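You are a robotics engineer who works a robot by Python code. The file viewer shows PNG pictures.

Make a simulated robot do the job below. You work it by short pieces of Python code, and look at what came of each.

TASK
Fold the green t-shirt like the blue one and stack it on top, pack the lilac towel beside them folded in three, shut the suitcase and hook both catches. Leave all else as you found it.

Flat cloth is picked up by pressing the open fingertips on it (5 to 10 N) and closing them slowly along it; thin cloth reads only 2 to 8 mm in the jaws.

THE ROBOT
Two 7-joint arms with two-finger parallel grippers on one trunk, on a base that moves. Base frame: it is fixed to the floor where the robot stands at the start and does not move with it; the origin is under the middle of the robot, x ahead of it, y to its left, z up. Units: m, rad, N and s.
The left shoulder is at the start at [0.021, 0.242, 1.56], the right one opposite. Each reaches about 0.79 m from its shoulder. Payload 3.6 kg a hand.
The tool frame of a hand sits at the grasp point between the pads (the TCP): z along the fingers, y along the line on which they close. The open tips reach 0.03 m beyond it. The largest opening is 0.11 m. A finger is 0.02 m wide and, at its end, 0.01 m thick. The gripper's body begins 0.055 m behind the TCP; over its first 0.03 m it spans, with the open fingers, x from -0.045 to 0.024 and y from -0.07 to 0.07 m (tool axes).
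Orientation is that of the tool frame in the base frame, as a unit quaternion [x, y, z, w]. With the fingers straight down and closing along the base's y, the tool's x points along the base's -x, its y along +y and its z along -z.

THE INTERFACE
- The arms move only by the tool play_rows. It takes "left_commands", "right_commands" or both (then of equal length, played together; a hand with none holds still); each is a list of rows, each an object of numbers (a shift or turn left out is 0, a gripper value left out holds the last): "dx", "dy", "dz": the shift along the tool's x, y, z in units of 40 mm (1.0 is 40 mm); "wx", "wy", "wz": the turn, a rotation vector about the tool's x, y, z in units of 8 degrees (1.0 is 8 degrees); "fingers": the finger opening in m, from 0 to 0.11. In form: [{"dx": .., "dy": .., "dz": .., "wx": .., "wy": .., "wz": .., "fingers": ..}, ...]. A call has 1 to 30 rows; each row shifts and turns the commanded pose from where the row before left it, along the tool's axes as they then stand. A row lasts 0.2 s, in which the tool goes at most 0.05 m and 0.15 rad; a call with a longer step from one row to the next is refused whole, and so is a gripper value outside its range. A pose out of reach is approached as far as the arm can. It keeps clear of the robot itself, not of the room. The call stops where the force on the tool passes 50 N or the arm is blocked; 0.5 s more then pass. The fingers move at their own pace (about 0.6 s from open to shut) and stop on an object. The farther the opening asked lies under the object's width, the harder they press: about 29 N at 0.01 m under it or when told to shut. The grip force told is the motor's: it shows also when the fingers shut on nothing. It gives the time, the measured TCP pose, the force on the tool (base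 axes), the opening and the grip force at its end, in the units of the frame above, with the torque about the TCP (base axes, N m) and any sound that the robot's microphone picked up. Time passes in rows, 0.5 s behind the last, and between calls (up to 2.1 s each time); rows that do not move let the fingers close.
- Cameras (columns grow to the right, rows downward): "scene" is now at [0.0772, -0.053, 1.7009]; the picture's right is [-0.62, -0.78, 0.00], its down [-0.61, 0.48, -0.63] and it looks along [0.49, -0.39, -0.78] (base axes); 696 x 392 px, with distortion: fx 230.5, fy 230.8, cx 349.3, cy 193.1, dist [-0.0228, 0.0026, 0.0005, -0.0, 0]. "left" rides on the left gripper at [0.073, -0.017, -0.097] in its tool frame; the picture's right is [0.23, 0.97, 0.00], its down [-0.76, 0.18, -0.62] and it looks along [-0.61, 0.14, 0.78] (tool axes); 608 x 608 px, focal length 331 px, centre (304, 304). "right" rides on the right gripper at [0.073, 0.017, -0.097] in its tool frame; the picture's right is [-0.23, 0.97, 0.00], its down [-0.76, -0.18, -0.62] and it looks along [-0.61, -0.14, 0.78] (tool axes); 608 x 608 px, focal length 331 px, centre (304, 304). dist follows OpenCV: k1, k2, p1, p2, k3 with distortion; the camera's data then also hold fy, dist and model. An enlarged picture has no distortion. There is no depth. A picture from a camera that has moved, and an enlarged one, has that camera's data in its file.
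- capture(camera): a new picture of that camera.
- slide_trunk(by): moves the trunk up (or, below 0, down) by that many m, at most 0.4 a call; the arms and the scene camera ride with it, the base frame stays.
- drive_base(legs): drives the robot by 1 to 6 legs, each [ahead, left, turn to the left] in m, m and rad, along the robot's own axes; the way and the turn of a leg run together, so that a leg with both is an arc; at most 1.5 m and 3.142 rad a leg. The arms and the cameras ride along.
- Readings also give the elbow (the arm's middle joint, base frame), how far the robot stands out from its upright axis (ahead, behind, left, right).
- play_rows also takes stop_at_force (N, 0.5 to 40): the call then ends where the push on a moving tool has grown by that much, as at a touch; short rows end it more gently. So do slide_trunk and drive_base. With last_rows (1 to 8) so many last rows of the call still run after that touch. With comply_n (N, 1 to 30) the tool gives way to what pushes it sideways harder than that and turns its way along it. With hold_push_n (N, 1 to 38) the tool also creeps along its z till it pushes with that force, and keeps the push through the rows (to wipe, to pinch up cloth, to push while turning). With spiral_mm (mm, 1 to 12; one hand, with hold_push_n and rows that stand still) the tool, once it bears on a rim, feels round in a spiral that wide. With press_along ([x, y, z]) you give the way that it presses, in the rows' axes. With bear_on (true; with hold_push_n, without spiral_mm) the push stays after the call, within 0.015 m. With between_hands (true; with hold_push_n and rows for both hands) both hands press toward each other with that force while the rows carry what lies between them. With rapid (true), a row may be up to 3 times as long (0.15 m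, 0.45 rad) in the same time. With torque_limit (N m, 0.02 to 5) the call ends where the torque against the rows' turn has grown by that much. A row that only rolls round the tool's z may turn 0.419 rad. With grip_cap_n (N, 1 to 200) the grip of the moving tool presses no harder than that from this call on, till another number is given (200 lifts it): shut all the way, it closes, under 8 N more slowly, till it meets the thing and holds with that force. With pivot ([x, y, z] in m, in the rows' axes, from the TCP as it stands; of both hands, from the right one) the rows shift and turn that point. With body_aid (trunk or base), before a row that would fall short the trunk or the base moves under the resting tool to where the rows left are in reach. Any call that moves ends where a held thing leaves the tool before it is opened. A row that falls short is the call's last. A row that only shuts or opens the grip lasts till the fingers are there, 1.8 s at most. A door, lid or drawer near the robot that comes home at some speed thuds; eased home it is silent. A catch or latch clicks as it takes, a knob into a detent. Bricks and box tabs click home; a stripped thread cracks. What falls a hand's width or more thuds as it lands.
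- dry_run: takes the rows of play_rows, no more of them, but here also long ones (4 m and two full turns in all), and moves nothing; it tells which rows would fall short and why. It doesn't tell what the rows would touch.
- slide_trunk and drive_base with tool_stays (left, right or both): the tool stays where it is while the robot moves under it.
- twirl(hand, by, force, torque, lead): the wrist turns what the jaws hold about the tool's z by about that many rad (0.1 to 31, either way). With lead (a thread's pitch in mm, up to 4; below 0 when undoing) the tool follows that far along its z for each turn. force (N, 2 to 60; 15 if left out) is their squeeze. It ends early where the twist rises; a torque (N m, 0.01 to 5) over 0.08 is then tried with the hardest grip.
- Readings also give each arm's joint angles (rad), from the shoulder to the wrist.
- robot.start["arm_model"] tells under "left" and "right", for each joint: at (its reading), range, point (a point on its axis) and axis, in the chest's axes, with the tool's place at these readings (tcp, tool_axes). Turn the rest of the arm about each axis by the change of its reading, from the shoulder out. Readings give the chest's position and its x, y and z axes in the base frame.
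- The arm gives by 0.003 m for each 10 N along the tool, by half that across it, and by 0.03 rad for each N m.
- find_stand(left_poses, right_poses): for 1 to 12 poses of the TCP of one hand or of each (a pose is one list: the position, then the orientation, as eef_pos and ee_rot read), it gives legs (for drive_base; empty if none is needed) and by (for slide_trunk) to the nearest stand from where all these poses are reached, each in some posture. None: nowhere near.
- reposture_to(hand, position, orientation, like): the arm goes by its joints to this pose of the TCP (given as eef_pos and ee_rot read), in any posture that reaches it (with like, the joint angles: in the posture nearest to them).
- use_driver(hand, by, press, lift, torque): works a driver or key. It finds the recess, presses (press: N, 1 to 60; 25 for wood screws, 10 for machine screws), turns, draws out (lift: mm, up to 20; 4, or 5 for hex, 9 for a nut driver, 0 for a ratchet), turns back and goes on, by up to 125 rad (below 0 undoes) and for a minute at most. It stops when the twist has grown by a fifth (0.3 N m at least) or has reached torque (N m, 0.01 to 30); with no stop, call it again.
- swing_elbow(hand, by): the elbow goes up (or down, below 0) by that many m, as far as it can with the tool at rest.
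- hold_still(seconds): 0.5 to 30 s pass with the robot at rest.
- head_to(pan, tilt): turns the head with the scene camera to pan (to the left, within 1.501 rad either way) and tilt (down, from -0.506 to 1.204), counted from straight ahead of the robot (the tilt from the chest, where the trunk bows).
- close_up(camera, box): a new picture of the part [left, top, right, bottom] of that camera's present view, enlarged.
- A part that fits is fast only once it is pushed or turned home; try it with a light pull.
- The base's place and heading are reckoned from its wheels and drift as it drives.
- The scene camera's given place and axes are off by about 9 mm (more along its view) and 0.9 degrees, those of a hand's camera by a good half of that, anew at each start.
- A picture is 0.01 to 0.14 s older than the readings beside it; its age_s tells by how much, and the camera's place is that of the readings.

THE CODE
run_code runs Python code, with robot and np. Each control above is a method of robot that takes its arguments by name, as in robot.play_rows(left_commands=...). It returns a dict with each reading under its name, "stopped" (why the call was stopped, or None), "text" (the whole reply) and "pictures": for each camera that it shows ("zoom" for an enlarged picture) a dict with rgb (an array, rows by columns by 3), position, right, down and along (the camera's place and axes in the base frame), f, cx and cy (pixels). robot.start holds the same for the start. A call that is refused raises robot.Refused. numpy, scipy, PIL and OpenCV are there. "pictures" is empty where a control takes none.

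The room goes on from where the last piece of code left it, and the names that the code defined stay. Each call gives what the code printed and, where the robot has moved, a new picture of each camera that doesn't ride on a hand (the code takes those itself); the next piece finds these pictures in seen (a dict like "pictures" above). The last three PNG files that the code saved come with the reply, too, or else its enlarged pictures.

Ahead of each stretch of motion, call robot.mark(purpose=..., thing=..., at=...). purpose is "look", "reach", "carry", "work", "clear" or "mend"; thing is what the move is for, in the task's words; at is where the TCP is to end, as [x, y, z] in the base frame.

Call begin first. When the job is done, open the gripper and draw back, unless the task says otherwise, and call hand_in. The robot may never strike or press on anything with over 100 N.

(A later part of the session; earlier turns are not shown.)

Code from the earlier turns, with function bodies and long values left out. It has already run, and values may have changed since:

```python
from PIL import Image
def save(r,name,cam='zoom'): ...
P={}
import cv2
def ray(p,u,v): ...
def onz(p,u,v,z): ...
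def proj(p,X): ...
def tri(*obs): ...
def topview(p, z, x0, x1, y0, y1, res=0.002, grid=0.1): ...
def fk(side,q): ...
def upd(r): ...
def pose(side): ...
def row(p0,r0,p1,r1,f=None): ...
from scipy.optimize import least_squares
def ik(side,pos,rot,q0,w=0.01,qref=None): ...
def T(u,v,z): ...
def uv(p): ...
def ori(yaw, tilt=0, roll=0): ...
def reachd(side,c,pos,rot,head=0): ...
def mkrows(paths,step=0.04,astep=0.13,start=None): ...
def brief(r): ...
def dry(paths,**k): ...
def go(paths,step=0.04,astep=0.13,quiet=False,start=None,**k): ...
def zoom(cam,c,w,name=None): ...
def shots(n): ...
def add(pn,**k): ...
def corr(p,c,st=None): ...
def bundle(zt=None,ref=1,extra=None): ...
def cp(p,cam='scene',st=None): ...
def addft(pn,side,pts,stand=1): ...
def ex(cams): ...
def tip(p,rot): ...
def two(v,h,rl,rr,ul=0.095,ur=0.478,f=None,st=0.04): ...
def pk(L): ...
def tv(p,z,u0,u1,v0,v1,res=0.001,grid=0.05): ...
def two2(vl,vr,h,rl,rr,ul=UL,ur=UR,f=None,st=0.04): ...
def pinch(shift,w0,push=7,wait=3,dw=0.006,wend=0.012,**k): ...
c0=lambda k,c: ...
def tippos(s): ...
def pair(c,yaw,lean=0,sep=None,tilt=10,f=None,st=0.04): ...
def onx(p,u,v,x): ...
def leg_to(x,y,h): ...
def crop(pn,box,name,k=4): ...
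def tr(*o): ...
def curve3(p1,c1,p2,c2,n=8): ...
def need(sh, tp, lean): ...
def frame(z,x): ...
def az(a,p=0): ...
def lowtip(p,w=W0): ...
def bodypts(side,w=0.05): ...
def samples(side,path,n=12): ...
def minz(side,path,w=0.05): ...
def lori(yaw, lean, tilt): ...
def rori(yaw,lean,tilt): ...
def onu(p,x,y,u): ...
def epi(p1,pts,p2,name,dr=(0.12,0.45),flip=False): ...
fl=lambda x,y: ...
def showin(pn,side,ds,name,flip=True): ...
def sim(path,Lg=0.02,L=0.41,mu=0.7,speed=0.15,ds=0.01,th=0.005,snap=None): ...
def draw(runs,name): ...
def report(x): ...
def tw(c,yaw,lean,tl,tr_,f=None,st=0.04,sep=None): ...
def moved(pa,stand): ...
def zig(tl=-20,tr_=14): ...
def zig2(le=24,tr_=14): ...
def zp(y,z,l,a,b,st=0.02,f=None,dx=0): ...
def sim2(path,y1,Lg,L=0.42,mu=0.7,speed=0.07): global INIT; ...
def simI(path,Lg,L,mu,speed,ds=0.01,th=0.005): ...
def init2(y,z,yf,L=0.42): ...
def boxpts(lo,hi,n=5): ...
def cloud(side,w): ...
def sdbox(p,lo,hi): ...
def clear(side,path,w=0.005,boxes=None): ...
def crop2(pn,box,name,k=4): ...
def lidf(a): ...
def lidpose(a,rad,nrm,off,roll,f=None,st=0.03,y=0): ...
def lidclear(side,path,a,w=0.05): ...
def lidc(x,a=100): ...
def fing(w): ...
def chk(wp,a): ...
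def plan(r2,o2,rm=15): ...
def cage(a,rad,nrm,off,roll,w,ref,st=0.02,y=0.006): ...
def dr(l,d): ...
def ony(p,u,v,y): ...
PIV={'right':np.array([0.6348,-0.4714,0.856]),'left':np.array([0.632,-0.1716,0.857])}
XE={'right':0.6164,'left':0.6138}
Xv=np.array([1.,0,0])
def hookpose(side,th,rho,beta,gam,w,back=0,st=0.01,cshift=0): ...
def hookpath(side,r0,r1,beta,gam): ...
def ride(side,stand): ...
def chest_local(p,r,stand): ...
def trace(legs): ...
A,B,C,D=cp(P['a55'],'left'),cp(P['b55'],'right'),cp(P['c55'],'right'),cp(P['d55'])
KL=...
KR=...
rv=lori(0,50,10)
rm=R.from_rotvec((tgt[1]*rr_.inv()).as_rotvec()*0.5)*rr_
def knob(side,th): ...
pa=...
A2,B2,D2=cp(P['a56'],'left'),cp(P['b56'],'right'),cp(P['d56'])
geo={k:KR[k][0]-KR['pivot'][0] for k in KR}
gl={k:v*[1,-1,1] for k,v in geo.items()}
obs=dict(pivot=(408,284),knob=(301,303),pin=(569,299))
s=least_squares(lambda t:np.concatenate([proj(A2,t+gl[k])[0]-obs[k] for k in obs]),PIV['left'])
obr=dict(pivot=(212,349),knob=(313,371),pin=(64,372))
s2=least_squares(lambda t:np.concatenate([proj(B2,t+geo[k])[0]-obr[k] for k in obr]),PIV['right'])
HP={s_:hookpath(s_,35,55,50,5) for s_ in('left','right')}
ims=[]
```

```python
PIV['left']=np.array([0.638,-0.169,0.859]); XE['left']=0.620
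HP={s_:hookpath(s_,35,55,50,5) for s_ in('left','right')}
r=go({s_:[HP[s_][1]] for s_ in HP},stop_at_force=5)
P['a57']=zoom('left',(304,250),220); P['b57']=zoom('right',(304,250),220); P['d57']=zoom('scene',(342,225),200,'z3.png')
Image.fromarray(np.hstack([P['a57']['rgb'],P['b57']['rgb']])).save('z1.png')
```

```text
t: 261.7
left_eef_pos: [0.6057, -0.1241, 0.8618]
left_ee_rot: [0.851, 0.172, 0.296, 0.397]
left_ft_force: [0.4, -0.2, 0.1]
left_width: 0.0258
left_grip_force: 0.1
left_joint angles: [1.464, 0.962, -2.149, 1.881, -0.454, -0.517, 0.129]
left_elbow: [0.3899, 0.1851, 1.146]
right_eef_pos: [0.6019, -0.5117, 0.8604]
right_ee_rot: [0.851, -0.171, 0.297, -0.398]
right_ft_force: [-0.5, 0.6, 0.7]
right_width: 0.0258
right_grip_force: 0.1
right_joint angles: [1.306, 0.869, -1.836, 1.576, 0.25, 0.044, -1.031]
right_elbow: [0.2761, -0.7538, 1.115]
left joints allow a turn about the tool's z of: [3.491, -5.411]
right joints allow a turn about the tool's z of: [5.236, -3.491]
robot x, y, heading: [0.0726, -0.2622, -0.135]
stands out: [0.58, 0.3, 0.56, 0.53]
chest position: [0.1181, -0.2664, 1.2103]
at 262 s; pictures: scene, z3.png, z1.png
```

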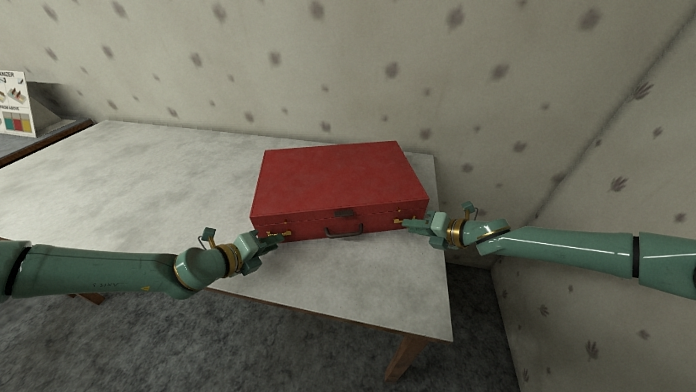

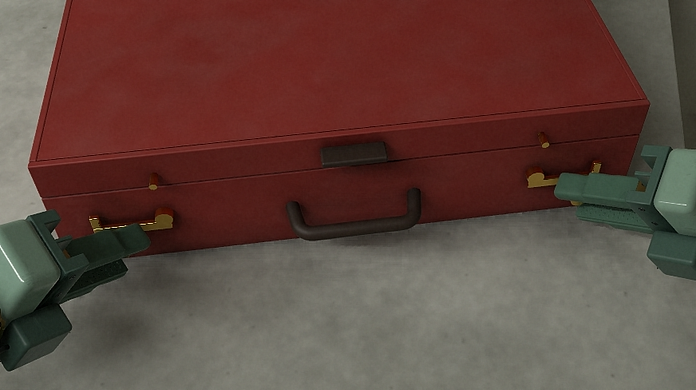

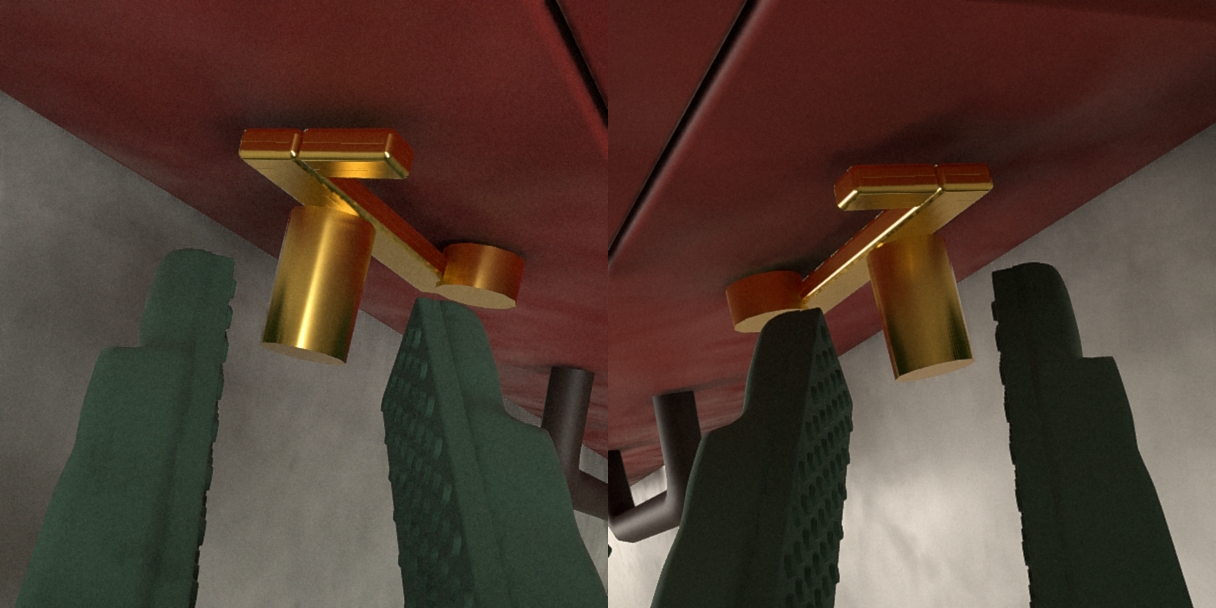

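```python
XE['left']=0.6215
def hp(side,th,w=0.016,cshift=0,st=0.006): return hookpose(side,th,35+20*th/90,50,5,w,st=st,cshift=cshift)
robot.mark(purpose='work',thing='both catches',at=hp('left',90)[0].tolist())
r=go({s_:[hp(s_,th) for th in(0,10,20,30,40,50,60)] for s_ in('left','right')},stop_at_force=8)
P['a58']=zoom('left',(304,250),220); P['b58']=zoom('right',(304,250),220); P['d58']=zoom('scene',(342,225),200,'z3.png')
Image.fromarray(np.hstack([P['a58']['rgb'],P['b58']['rgb']])).save('z1.png')
```

```text
t: 264.8
left_eef_pos: [0.6075, -0.1345, 0.896]
left_ee_rot: [0.893, 0.135, 0.314, 0.294]
left_ft_force: [0.1, 0.8, -0.1]
left_width: 0.0159
left_grip_force: 0.5
left_joint angles: [1.674, 0.906, -2.225, 2.016, 0.208, -0.703, -0.398]
left_elbow: [0.4089, 0.1721, 1.1849]
right_eef_pos: [0.6015, -0.5023, 0.8942]
right_ee_rot: [0.891, -0.138, 0.315, -0.296]
right_ft_force: [-1.0, 0.5, 0.4]
right_width: 0.0159
right_grip_force: 0.4
right_joint angles: [1.621, 0.826, -2.114, 1.758, 0.398, -0.278, -0.951]
right_elbow: [0.3029, -0.7499, 1.1751]
left joints allow a turn about the tool's z of: [2.967, -5.236]
right joints allow a turn about the tool's z of: [5.061, -3.316]
robot x, y, heading: [0.0725, -0.2621, -0.135]
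stands out: [0.58, 0.3, 0.55, 0.53]
chest position: [0.1182, -0.2665, 1.2099]
at 265 s; pictures: scene, z3.png, z1.png
```

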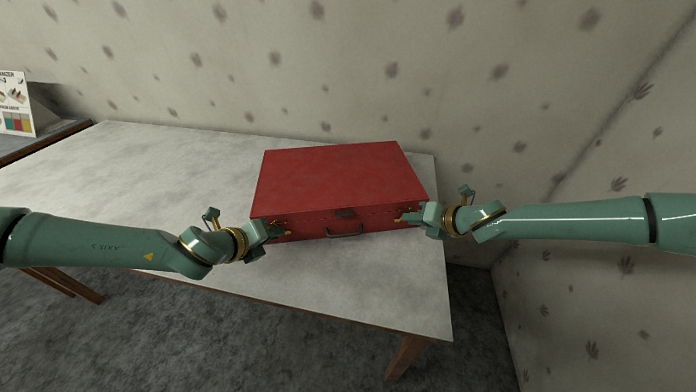

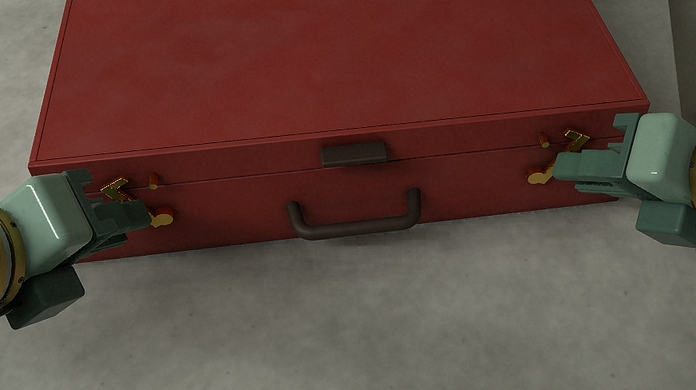

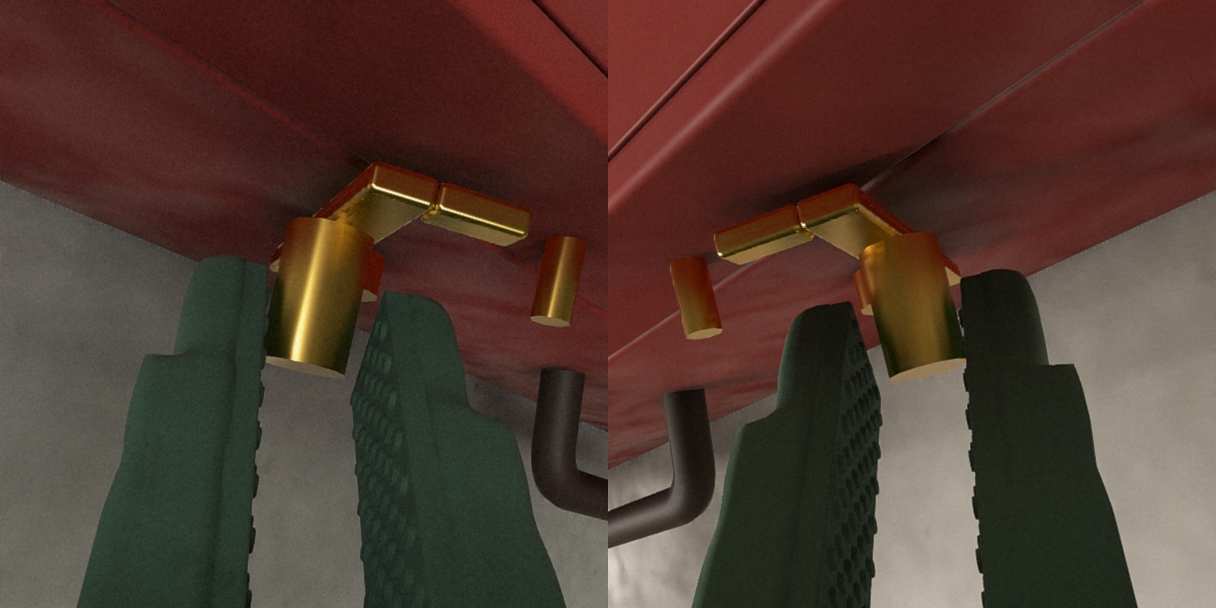

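```python
print(pose('left'),pose('right'))
zoom('scene',(342,225),200,'z.png')
```

```text
(array([ 0.6075, -0.1345,  0.896 ]), Rotation.from_matrix(array([[ 0.7665,  0.0564,  0.6397],
                            [ 0.4254, -0.7908, -0.44  ],
                            [ 0.4811,  0.6094, -0.6302]]))) (array([ 0.6015, -0.5023,  0.8942]), Rotation.from_matrix(array([[ 0.7634, -0.0594,  0.6432],
                            [-0.4325, -0.7866,  0.4406],
                            [ 0.4797, -0.6146, -0.6262]])))
at 265 s; pictures: z.png
```

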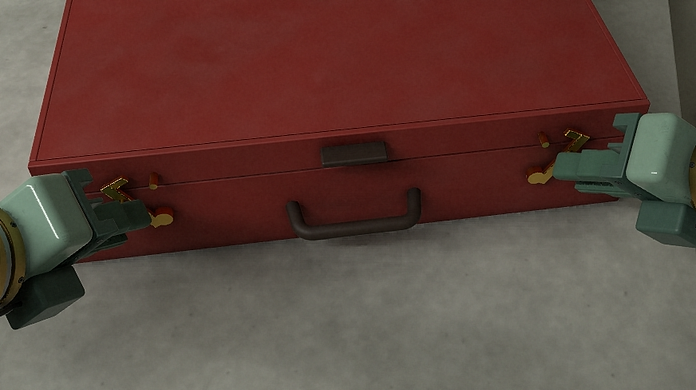

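```python
robot.mark(purpose='work',thing='both catches',at=list(map(float,hp('left',90)[0])))
paths={s_:[hp(s_,th) for th in (70,80,86,90)] for s_ in ('left','right')}
print(dry(paths))
r=go(paths,stop_at_force=8)
shots(70)
zl=zoom('scene',(282,226),60,'zl.png'); zr=zoom('scene',(403,215),60,'zr.png')
Image.fromarray(np.hstack([P['l70']['rgb'],P['r70']['rgb']])).save('h.png')
```

```text
rows 6 | every row is in reach
every row is in reach
t: 266.5
left_eef_pos: [0.6073, -0.1489, 0.9063]
left_ee_rot: [0.908, 0.12, 0.323, 0.24]
left_ft_force: [-0.6, 5.8, -1.1]
left_width: 0.0168
left_grip_force: 3.2
left_joint angles: [1.709, 0.84, -2.197, 2.047, 0.452, -0.869, -0.525]
left_elbow: [0.4231, 0.1551, 1.193]
right_eef_pos: [0.6017, -0.4879, 0.904]
right_ee_rot: [0.91, -0.119, 0.319, -0.237]
right_ft_force: [-2.0, -6.2, -1.9]
right_width: 0.0171
right_grip_force: 3.9
right_joint angles: [1.744, 0.74, -2.213, 1.817, 0.524, -0.45, -0.935]
right_elbow: [0.3229, -0.7331, 1.2008]
left joints allow a turn about the tool's z of: [2.793, -5.236]
right joints allow a turn about the tool's z of: [5.411, -2.793]
robot x, y, heading: [0.0725, -0.2621, -0.135]
stands out: [0.58, 0.3, 0.53, 0.51]
chest position: [0.1182, -0.2667, 1.2096]
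at 266 s; pictures: scene, zl.png, zr.png, h.png
```

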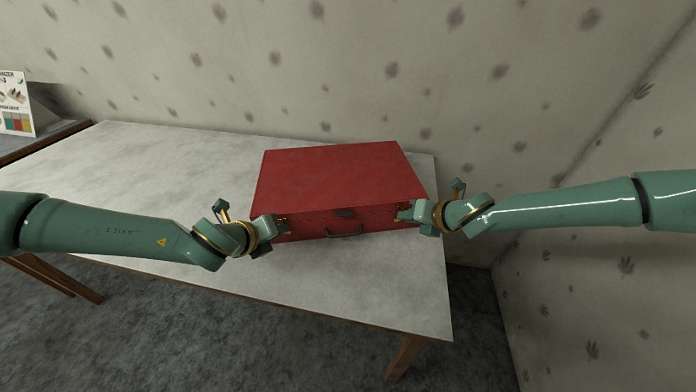

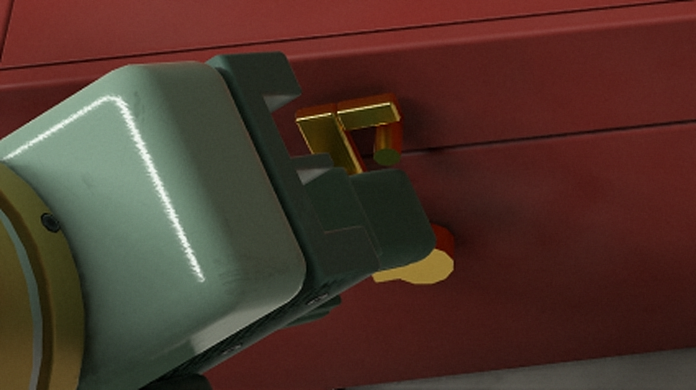

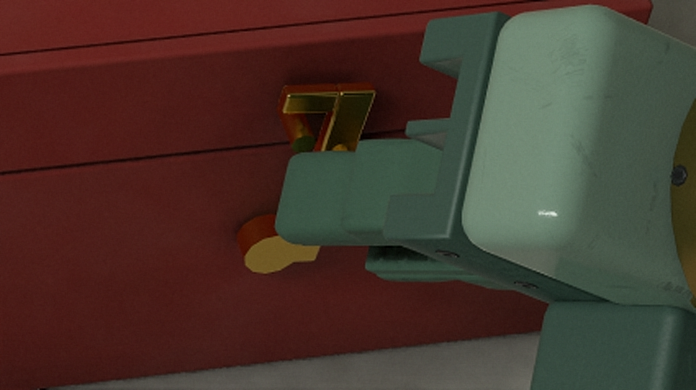

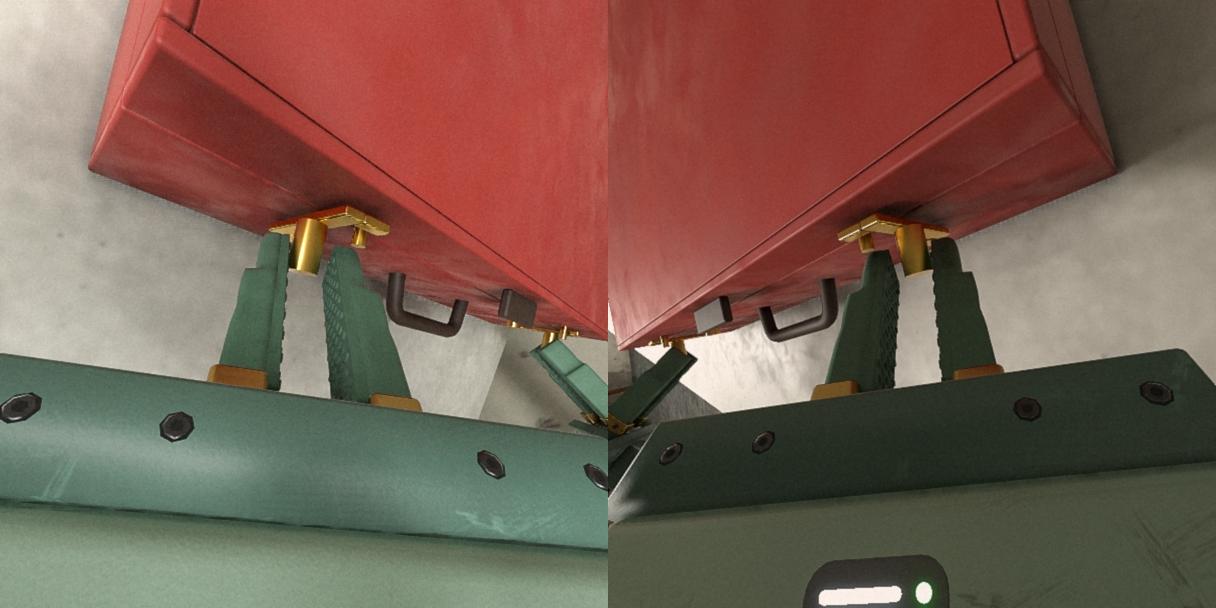

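```python
a=zoom('left',(330,240),150,'zl.png'); b=zoom('right',(285,240),150,'zr.png')
P['zl70']=a;P['zr70']=b
print(r['text'][-400:])
```

```text
turn about the tool's z of: [2.793, -5.236]
right joints allow a turn about the tool's z of: [5.411, -2.793]
trunk travel left (down, up): [-0.323, 0.44]
robot x, y, heading: [0.0725, -0.2621, -0.135]
stands out: [0.58, 0.3, 0.53, 0.51]
chest position: [0.1182, -0.2667, 1.2096]
chest axes: [[0.9828, -0.1328, -0.1282], [0.1339, 0.991, 0.0001], [0.127, -0.0173, 0.9917]]
head pan, tilt: [0.0, 0.752]
at 266 s; pictures: zl.png, zr.png
```

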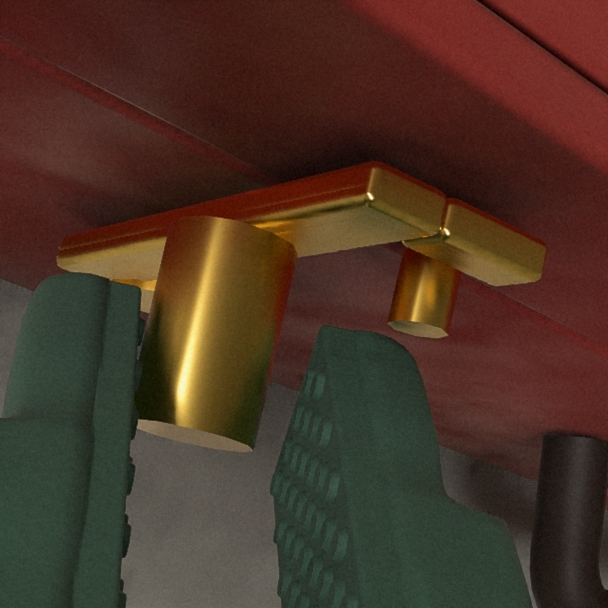

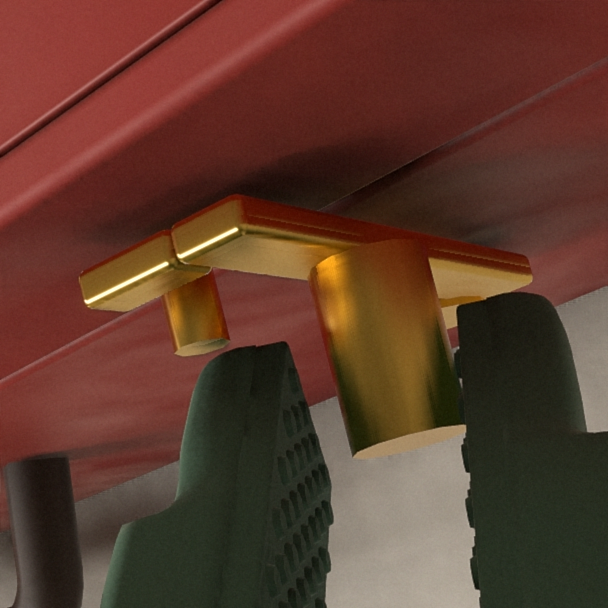

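```python
print(Xv)
def onx(p,uv,x):
    d=np.array(p['along'])+np.array(p['right'])*(uv[0]-p['cx'])/p['f']+np.array(p['down'])*(uv[1]-p['cy'])/p['f']
    o=np.array(p['position']); return o+d*(x-o[0])/d[0]
L=cp(P['zl70'],'left'); Rr_=cp(P['zr70'],'right')
for nm,p,x,pts in (('L',L,0.6365,[(57,262),(372,202),(443,232),(543,275)]),('R',Rr_,0.6325,[(531,277),(241,232),(177,260),(85,303)])):
    q=[onx(p,u,x) for u in pts]; print(nm,np.round(q,4))
    d=q[1]-q[0]; print(np.degrees(np.arctan2(d[2],abs(d[1]))),d); d=q[3]-q[1]; print(np.degrees(np.arctan2(d[2],abs(d[1]))),d)
L=cp(zl,'scene'); Rr_=cp(zr,'scene')
for nm,p,x,pts in (('L',L,0.6365,[(373,277),(296,118),(337,112),(393,103),(387,156),(425,266)]),('R',Rr_,0.6325,[(318,259),(376,91),(338,91),(288,93),(302,144),(268,255)])):
    q=[onx(p,u,x) for u in pts]; print(nm,np.round(q,4))
    d=q[1]-q[0]; print(np.degrees(np.arctan2(d[2],abs(d[1]))),d); d=q[3]-q[1]; print(np.degrees(np.arctan2(d[2],abs(d[1]))),d)
```

```text
[1. 0. 0.]
L [[ 0.6365 -0.1472  0.8702]
 [ 0.6365 -0.1455  0.9186]
 [ 0.6365 -0.1523  0.9202]
 [ 0.6365 -0.1627  0.9225]]
87.96892733350576 [0.     0.0017 0.0484]
12.908836400408182 [ 0.     -0.0172  0.0039]
R [[ 0.6325 -0.4885  0.8657]
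 [ 0.6325 -0.4916  0.9168]
 [ 0.6325 -0.4847  0.918 ]
 [ 0.6325 -0.4733  0.9192]]
86.58738118687972 [ 0.     -0.003   0.0511]
7.494783514484654 [0.     0.0182 0.0024]
L [[ 0.6365 -0.1551  0.8491]
 [ 0.6365 -0.1493  0.9071]
 [ 0.6365 -0.1584  0.9078]
 [ 0.6365 -0.1707  0.9089]
 [ 0.6365 -0.1662  0.8915]
 [ 0.6365 -0.1676  0.8512]]
84.28659673282077 [0.     0.0058 0.058 ]
4.844486691873294 [ 0.     -0.0214  0.0018]
R [[ 0.6325 -0.479   0.8566]
 [ 0.6325 -0.4836  0.915 ]
 [ 0.6325 -0.4744  0.9163]
 [ 0.6325 -0.4624  0.9172]
 [ 0.6325 -0.4684  0.8993]
 [ 0.6325 -0.4658  0.8601]]
85.42814885646301 [ 0.     -0.0047  0.0584]
5.913394160719516 [-0.      0.0212  0.0022]
at 266 s; pictures: none, as the robot has not moved
```

```python
def hp2(side,th,w=0.016): return hookpose(side,th,55,50,5,w,st=0.002)
paths={s_:[hp2(s_,th) for th in (93,96,98)] for s_ in ('left','right')}
r=go(paths,stop_at_force=12)
shots(71)
zl=zoom('scene',(282,226),60,'zl.png'); zr=zoom('scene',(403,215),60,'zr.png')
a=zoom('left',(330,240),150); b=zoom('right',(285,240),150)
Image.fromarray(np.hstack([a['rgb'],b['rgb']])).save('h.png')
```

```text
t: 267.9
left_eef_pos: [0.6074, -0.1509, 0.9068]
left_ee_rot: [0.909, 0.118, 0.32, 0.24]
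left_ft_force: [-0.7, 15.7, -2.3]
left_width: 0.0183
left_grip_force: 7.4
left_joint angles: [1.712, 0.834, -2.197, 2.047, 0.463, -0.869, -0.531]
left_elbow: [0.424, 0.1528, 1.1929]
right_eef_pos: [0.6017, -0.4851, 0.9057]
right_ee_rot: [0.91, -0.118, 0.32, -0.238]
right_ft_force: [-3.0, -14.5, -4.8]
right_width: 0.018
right_grip_force: 6.4
right_joint angles: [1.742, 0.74, -2.208, 1.82, 0.522, -0.456, -0.934]
right_elbow: [0.324, -0.733, 1.201]
left joints allow a turn about the tool's z of: [2.793, -5.236]
right joints allow a turn about the tool's z of: [5.411, -2.793]
robot x, y, heading: [0.0725, -0.2622, -0.135]
stands out: [0.58, 0.3, 0.53, 0.51]
chest position: [0.1185, -0.2666, 1.2096]
heard: click
at 268 s; pictures: scene, zl.png, zr.png, h.png
```

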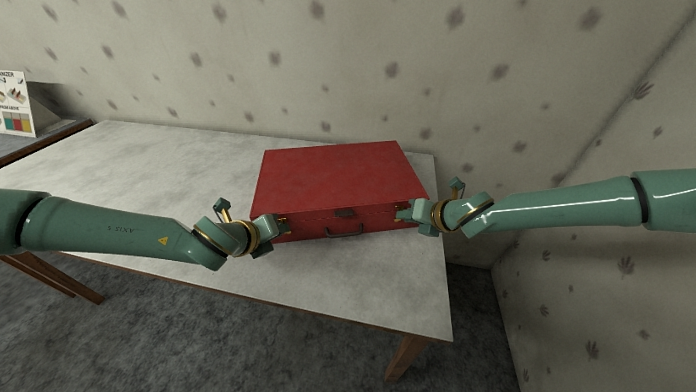

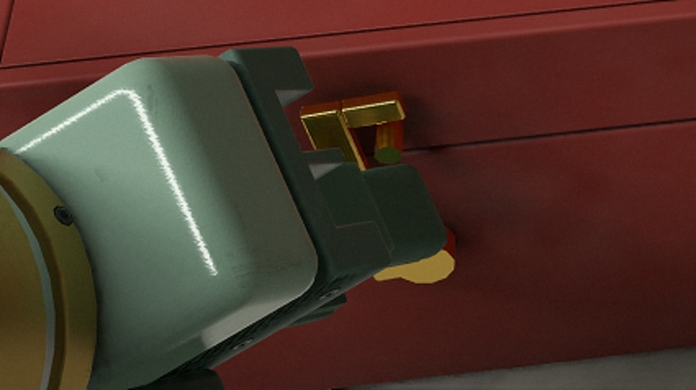

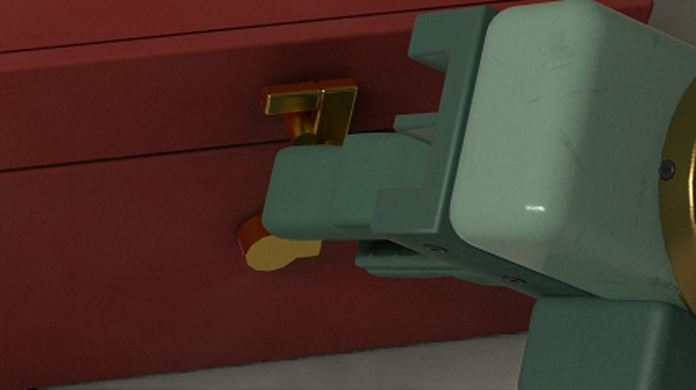

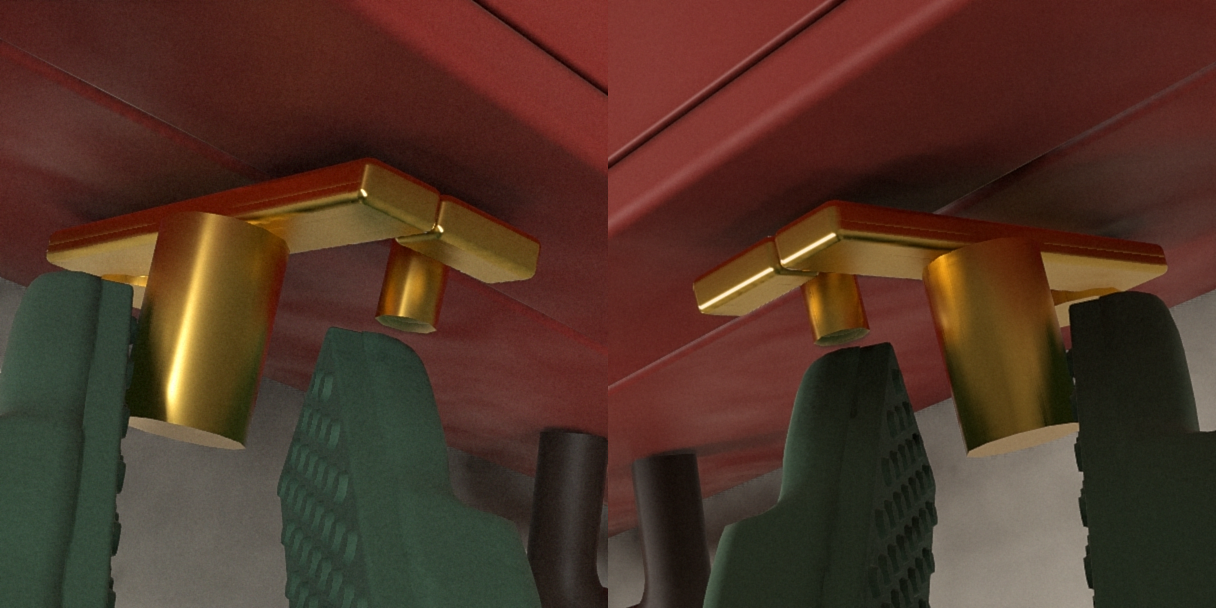

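```python
L=cp(zl,'scene'); Rr_=cp(zr,'scene')
for nm,p,x,pts in (('L',L,0.6365,[(374,277),(301,116),(342,110),(398,101),(387,156),(427,265)]),('R',Rr_,0.6325,[(320,254),(358,87),(321,90),(269,95),(304,141),(268,253)])):
    q=[onx(p,u,x) for u in pts]; print(nm,np.round(q,4))
    d=q[1]-q[0]; print(np.degrees(np.arctan2(d[2],abs(d[1]))),d); d=q[3]-q[1]; print(np.degrees(np.arctan2(d[2],abs(d[1]))),d)
P['zl71']=a;P['zr71']=b
L=cp(a,'left'); Rr_=cp(b,'right')
for nm,p,x,pts in (('L',L,0.6365,[(48,257),(363,196),(438,230),(536,273)]),('R',Rr_,0.6325,[(1166-608,268),(836-608,236),(778-608,267),(700-608,307)])):
    q=[onx(p,u,x) for u in pts]; print(nm,np.round(q,4))
    d=q[1]-q[0]; print(np.degrees(np.arctan2(d[2],abs(d[1]))),d); d=q[3]-q[1]; print(np.degrees(np.arctan2(d[2],abs(d[1]))),d)
print(hp2('left',98)[0],hp2('right',98)[0],hp2('left',90)[0],hp2('right',90)[0])
```

```text
L [[ 0.6365 -0.1553  0.8491]
 [ 0.6365 -0.1504  0.9076]
 [ 0.6365 -0.1595  0.9082]
 [ 0.6365 -0.1718  0.9094]
 [ 0.6365 -0.1661  0.8915]
 [ 0.6365 -0.168   0.8515]]
85.27344182034179 [0.     0.0048 0.0585]
4.8459153028204405 [ 0.     -0.0214  0.0018]
R [[ 0.6325 -0.479   0.8584]
 [ 0.6325 -0.4788  0.9169]
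 [ 0.6325 -0.47    0.9171]
 [ 0.6325 -0.4578  0.9171]
 [ 0.6325 -0.4686  0.9002]
 [ 0.6325 -0.4655  0.8608]]
89.84144127748499 [0.     0.0002 0.0585]
0.5573640310898379 [0.     0.0211 0.0002]
L [[ 0.6365 -0.148   0.8706]
 [ 0.6365 -0.1463  0.9192]
 [ 0.6365 -0.1538  0.9205]
 [ 0.6365 -0.1642  0.9225]]
87.96224851439926 [0.     0.0017 0.0486]
10.557204654859454 [ 0.     -0.0179  0.0033]
R [[ 0.6325 -0.4891  0.8673]
 [ 0.6325 -0.4878  0.9192]
 [ 0.6325 -0.4803  0.9192]
 [ 0.6325 -0.4696  0.9194]]
88.54239262458393 [0.     0.0013 0.0519]
0.7189149185657806 [0.     0.0182 0.0002]
[ 0.6074 -0.1549  0.908 ] [ 0.6016 -0.4815  0.9062] [ 0.6074 -0.1505  0.9068] [ 0.6016 -0.4859  0.9051]
at 268 s; pictures: none, as the robot has not moved
```

```python
robot.mark(purpose='work',thing='left catch',at=[0.607,-0.154,0.908])
p,Rl=pose('left')
d=np.array([0,-np.cos(np.radians(12)),np.sin(np.radians(12))])
r=go({'left':[(p+d*0.005,Rl,0.016,0.0013)]},stop_at_force=12)
zl=zoom('scene',(282,226),60,'zl.png'); zr=zoom('scene',(403,215),60,'zr.png')
a=zoom('left',(330,240),150); b=zoom('right',(285,240),150)
Image.fromarray(np.hstack([a['rgb'],b['rgb']])).save('h.png')
```

```text
t: 269.1
left_eef_pos: [0.6077, -0.1539, 0.9072]
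left_ee_rot: [0.909, 0.12, 0.322, 0.235]
left_ft_force: [-2.2, 19.5, -3.3]
left_width: 0.0189
left_grip_force: 9.5
left_joint angles: [1.714, 0.819, -2.196, 2.047, 0.482, -0.895, -0.522]
left_elbow: [0.427, 0.1489, 1.1939]
right_eef_pos: [0.6026, -0.4857, 0.9059]
right_ee_rot: [0.908, -0.118, 0.325, -0.238]
right_ft_force: [0.3, -14.7, -3.6]
right_width: 0.0183
right_grip_force: 7.7
right_joint angles: [1.731, 0.745, -2.196, 1.822, 0.508, -0.463, -0.927]
right_elbow: [0.322, -0.7339, 1.1979]
left joints allow a turn about the tool's z of: [2.793, -5.236]
robot x, y, heading: [0.0726, -0.2621, -0.135]
stands out: [0.58, 0.3, 0.53, 0.51]
chest position: [0.1189, -0.2659, 1.2095]
at 269 s; pictures: scene, zl.png, zr.png, h.png
```

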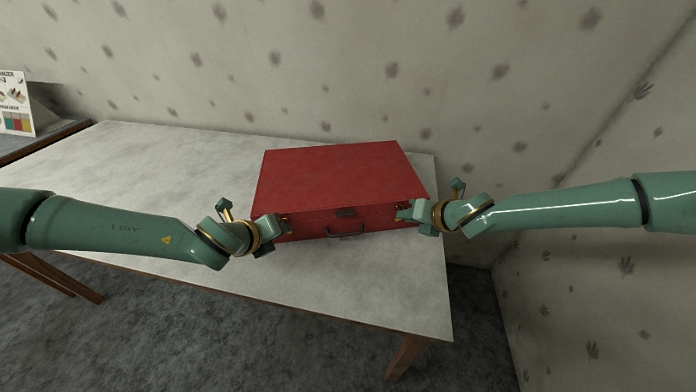

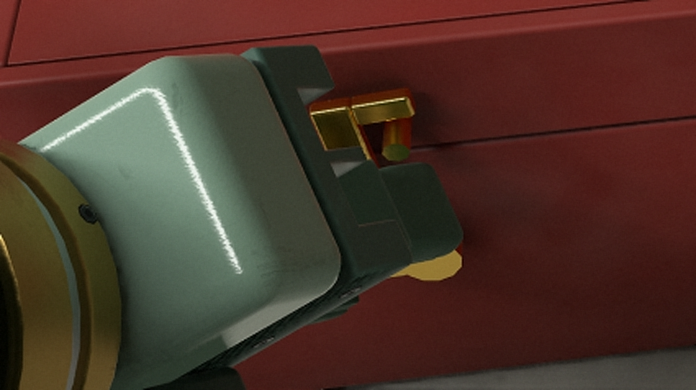

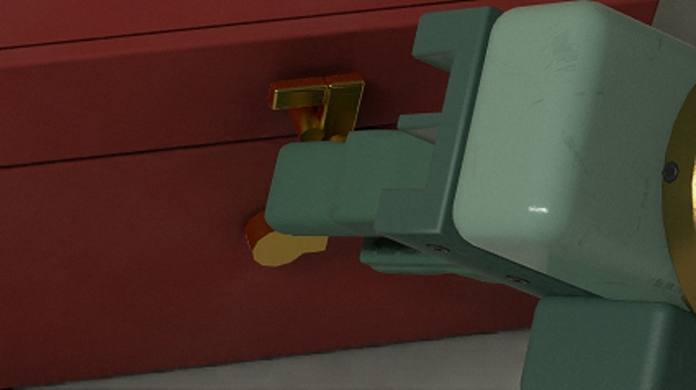

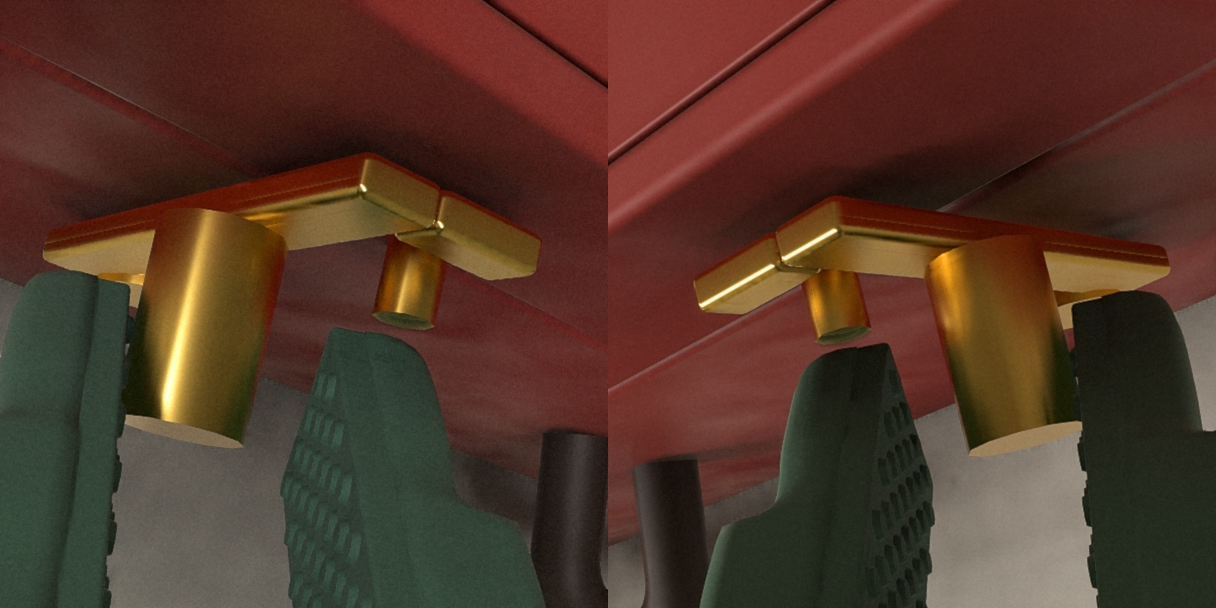

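```python
L=cp(zl,'scene'); Rr_=cp(zr,'scene')
for nm,p,x,pts in (('L',L,0.6365,[(310,113),(351,107),(408,98),(397,152),(434,262)]),('R',Rr_,0.6325,[(365,81),(328,85),(275,90),(312,135),(275,249)])):
    q=[onx(p,u,x) for u in pts]; print(nm,np.round(q,4))
    d=q[2]-q[0]; print(np.degrees(np.arctan2(d[2],abs(d[1]))),d)
a2=zoom('left',(350,245),70,'zl.png'); b2=zoom('right',(262,248),70,'zr.png')
c2=zoom('right',(20,340),60,'zc.png')
```

```text
L [[ 0.6365 -0.1522  0.9083]
 [ 0.6365 -0.1612  0.909 ]
 [ 0.6365 -0.1738  0.9101]
 [ 0.6365 -0.1682  0.8926]
 [ 0.6365 -0.1694  0.8524]]
4.7517293313026325 [ 0.     -0.0216  0.0018]
R [[ 0.6325 -0.4797  0.919 ]
 [ 0.6325 -0.4709  0.9188]
 [ 0.6325 -0.4584  0.9188]
 [ 0.6325 -0.4697  0.9023]
 [ 0.6325 -0.4666  0.8623]]
-0.3137646031765075 [ 0.      0.0212 -0.0001]
at 269 s; pictures: zl.png, zr.png, zc.png
```

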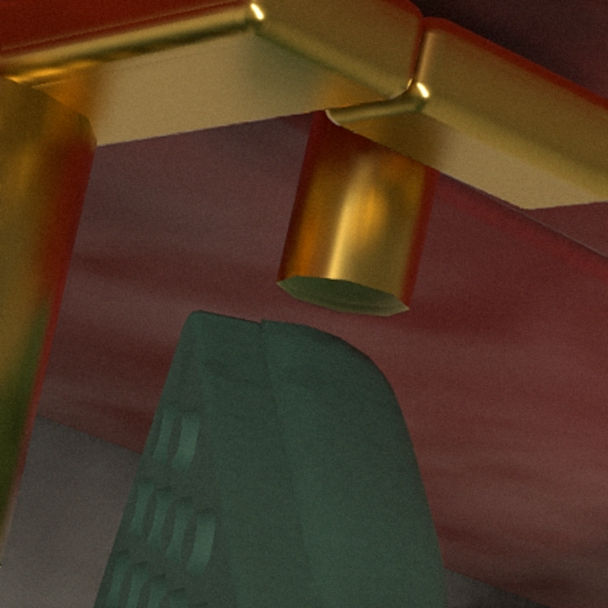

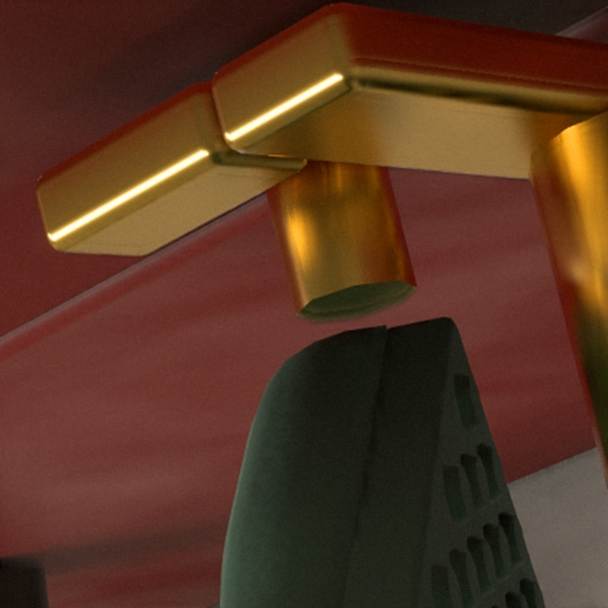

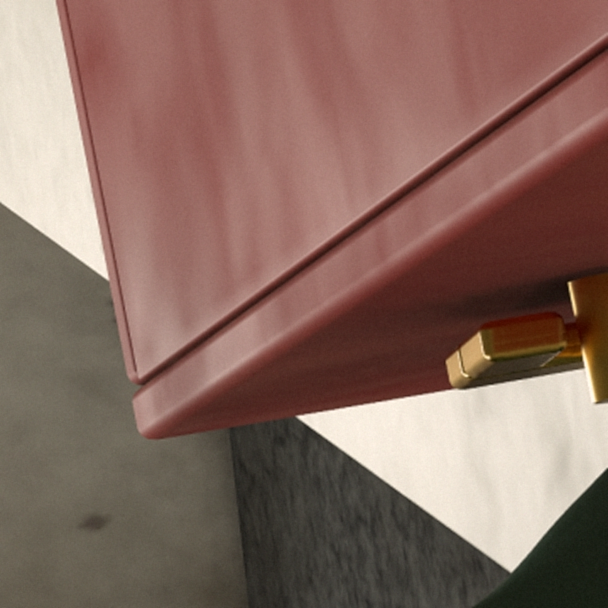

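```python
robot.mark(purpose='work',thing='left catch',at=[0.6077,-0.157,0.907])
pl,Rl=pose('left'); pr,Rr2=pose('right')
r=go({'left':[(pl+[0,-0.0045,-0.0005],Rl,0.016,0.0012)],'right':[(pr+[0,0.004,-0.001],Rr2,0.016,0.0012)]},stop_at_force=12)
zl=zoom('scene',(282,226),60,'zl.png'); zr=zoom('scene',(403,215),60,'zr.png')
a=zoom('left',(330,240),150); b=zoom('right',(285,240),150)
Image.fromarray(np.hstack([a['rgb'],b['rgb']])).save('h.png')
```

```text
t: 270.4
left_eef_pos: [0.6075, -0.157, 0.9062]
left_ee_rot: [0.909, 0.121, 0.322, 0.233]
left_ft_force: [-1.9, 24.3, -3.6]
left_width: 0.0198
left_grip_force: 11.6
left_joint angles: [1.707, 0.806, -2.19, 2.044, 0.489, -0.911, -0.515]
left_elbow: [0.4289, 0.1461, 1.1921]
right_eef_pos: [0.6022, -0.4844, 0.904]
right_ee_rot: [0.908, -0.118, 0.326, -0.235]
right_ft_force: [0.2, -20.0, -3.1]
right_width: 0.0192
right_grip_force: 9.9
right_joint angles: [1.723, 0.742, -2.19, 1.822, 0.506, -0.48, -0.92]
right_elbow: [0.323, -0.733, 1.1959]
left joints allow a turn about the tool's z of: [2.967, -5.236]
right joints allow a turn about the tool's z of: [5.411, -2.793]
robot x, y, heading: [0.0725, -0.2622, -0.135]
stands out: [0.58, 0.3, 0.53, 0.51]
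chest position: [0.1189, -0.2661, 1.2095]
at 270 s; pictures: scene, zl.png, zr.png, h.png
```

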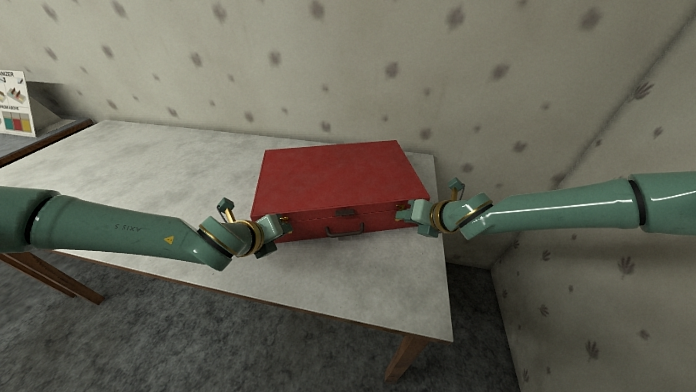

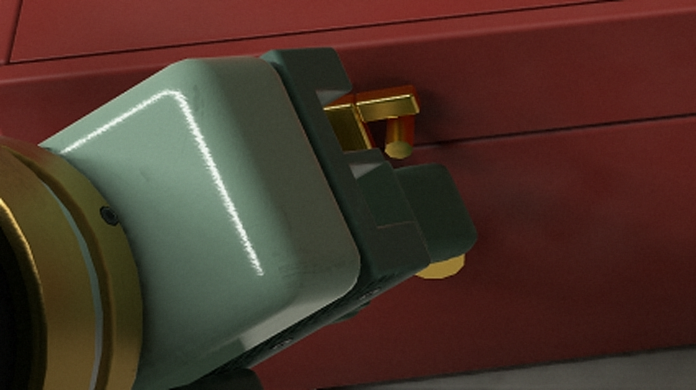

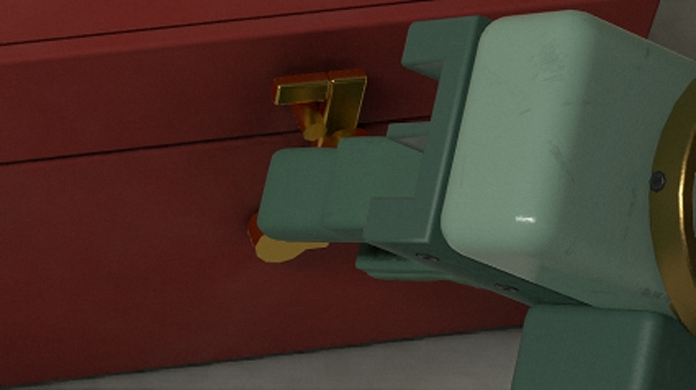

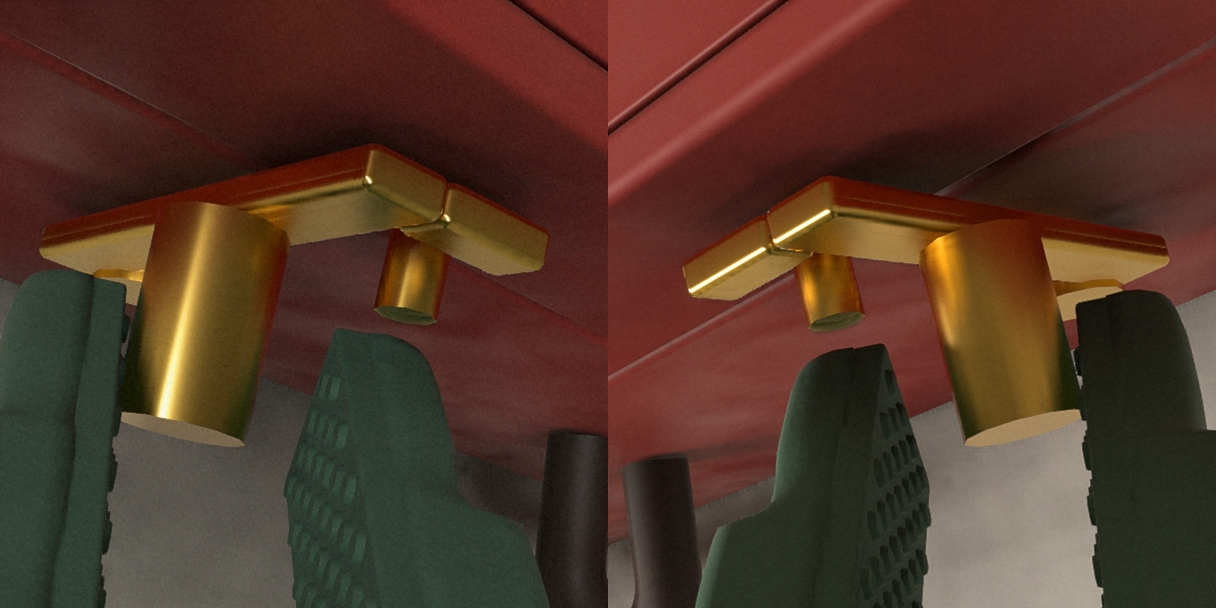

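```python
def tri2(rays):
    A=np.zeros((3,3));b_=np.zeros(3)
    for o,d in rays:
        d=d/np.linalg.norm(d);M=np.eye(3)-np.outer(d,d);A+=M;b_+=M@o
    X=np.linalg.solve(A,b_); return np.round(X,4),[round(float(np.linalg.norm(np.cross(X-o,d/np.linalg.norm(d)))),4) for o,d in rays]
o70=np.array(cp(P['s70'],'scene')['position'])
for side,h70,hn,u70,un,X70,zs,us,k70,kn in (('left',P['zl70'],a,(419,329),(405,315),(0.6365,-0.1662,0.8915),zl,(399,150),(196,434),(183,429)),('right',P['zr70'],b,(202,347),(228,321),(0.6325,-0.4684,0.8993),zr,(314,131),(410,441),(414,427))):
    print(side,'pin70',tri2([(o70,np.array(X70)-o70),ray(cp(h70,side),*u70)]))
    print(side,'pinnow',tri2([ray(cp(zs,'scene'),*us),ray(cp(hn,side),*un)]))
    print(' knob70',onx(cp(h70,side),k70,XE[side]).round(4),'now',onx(cp(hn,side),kn,XE[side]).round(4),'model',knob(side,85).round(4),knob(side,90).round(4))
    print(' tip',tippos(side))
# seam angle
for zs,x,pts in ((zl,0.6435,[(420,146),(696,115)]),(zr,0.640,[(0,163),(285,131)])):
    q=[onx(cp(zs,'scene'),u,x) for u in pts]; d=q[1]-q[0]; print(np.round(q,4),np.degrees(np.arctan2(d[2],abs(d[1]))))
for rho in (70,80,88):
    paths={s_:[hookpose(s_,90,rho,50,5,0.016,st=0.006)] for s_ in ('left','right')}
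    print(rho,dry(paths))
zoom('scene',(342,215),200,'z.png');
```

```text
left pin70 (array([ 0.6327, -0.1689,  0.9007]), [0.0033, 0.0033])
left pinnow (array([ 0.6328, -0.1717,  0.9024]), [0.0035, 0.0035])
 knob70 [ 0.6215 -0.1607  0.8832] now [ 0.6215 -0.1646  0.885 ] model [ 0.6215 -0.1561  0.8894] [ 0.6215 -0.1588  0.8904]
 tip [ 0.6268 -0.1674  0.8857]
right pin70 (array([ 0.6307, -0.4679,  0.9005]), [0.0006, 0.0006])
right pinnow (array([ 0.6325, -0.4706,  0.9027]), [0.0006, 0.0006])
 knob70 [ 0.6158 -0.4818  0.8871] now [ 0.6158 -0.4887  0.9005] model [ 0.6158 -0.4803  0.8876] [ 0.6158 -0.4776  0.8887]
 tip [ 0.6216 -0.4739  0.8837]
[[ 0.6435 -0.1718  0.8859]
 [ 0.6435 -0.2348  0.8872]] 1.193277144389268
[[ 0.64   -0.398   0.8947]
 [ 0.64   -0.4665  0.8961]] 1.1912075249640715
rows 2 | every row is in reach
70 every row is in reach
rows 4 | every row is in reach
80 every row is in reach
rows 5 | every row is in reach
88 every row is in reach
at 270 s; pictures: scene, z.png
```

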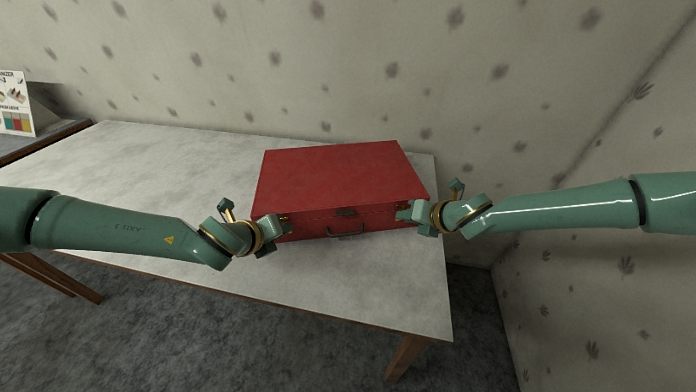

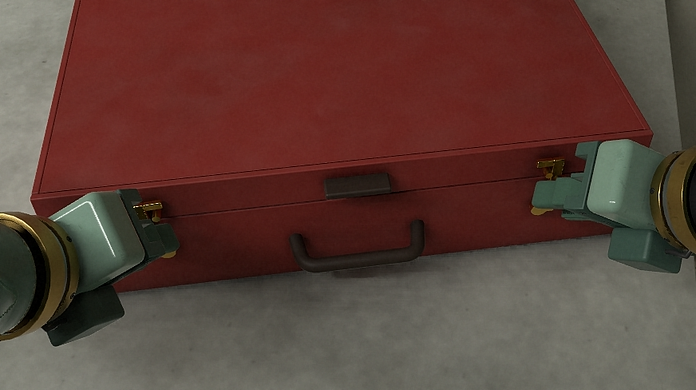

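```python
PIV['left']=PIV['left']+[0,-0.0028,0]; PIV['right']=PIV['right']+[0,-0.0028,0.001]; XE['right']+=0.0015
st0={'left':(np.array([0.6075,-0.1659,0.9090]),hp2('left',98)[1]),'right':(np.array([0.6015,-0.4755,0.9063]),hp2('right',98)[1])}
paths={'left':[hookpose('left',96,62,50,5,0.016,st=0.005),hookpose('left',94,80,50,5,0.016,st=0.005)],
       'right':[hookpose('right',99,62,50,5,0.016,st=0.005),hookpose('right',97,80,50,5,0.016,st=0.005)]}
robot.mark(purpose='work',thing='left catch',at=list(map(float,paths['left'][-1][0])))
r=go(paths,start=st0,astep=0.08)
CM={s_:paths[s_][-1][:2] for s_ in paths}; print({s_:CM[s_][0] for s_ in CM})
zl=zoom('scene',(282,226),60,'zl.png'); zr=zoom('scene',(403,215),60,'zr.png')
a=zoom('left',(330,250),170); b=zoom('right',(285,250),170)
Image.fromarray(np.hstack([a['rgb'],b['rgb']])).save('h.png')
```

```text
t: 272.0
left_eef_pos: [0.6075, -0.1609, 0.9082]
left_ee_rot: [0.94, 0.043, 0.336, 0.043]
left_ft_force: [-0.6, 6.2, -3.3]
left_width: 0.0171
left_grip_force: 4.0
left_joint angles: [1.768, 0.614, -2.185, 2.014, 0.941, -1.316, -0.716]
left_elbow: [0.458, 0.0928, 1.209]
right_eef_pos: [0.6035, -0.4806, 0.9076]
right_ee_rot: [0.939, -0.046, 0.339, -0.042]
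right_ft_force: [-0.7, -7.0, -3.9]
right_width: 0.0174
right_grip_force: 3.8
right_joint angles: [1.777, 0.59, -2.187, 1.859, 0.855, -0.972, -1.091]
right_elbow: [0.3551, -0.698, 1.2109]
left joints allow a turn about the tool's z of: [2.443, -5.236]
right joints allow a turn about the tool's z of: [5.585, -2.269]
robot x, y, heading: [0.0725, -0.2622, -0.135]
stands out: [0.58, 0.3, 0.48, 0.47]
chest position: [0.1189, -0.2667, 1.209]
{'left': array([ 0.6074, -0.1632,  0.9095]), 'right': array([ 0.6031, -0.4771,  0.9091])}
at 272 s; pictures: scene, zl.png, zr.png, h.png
```

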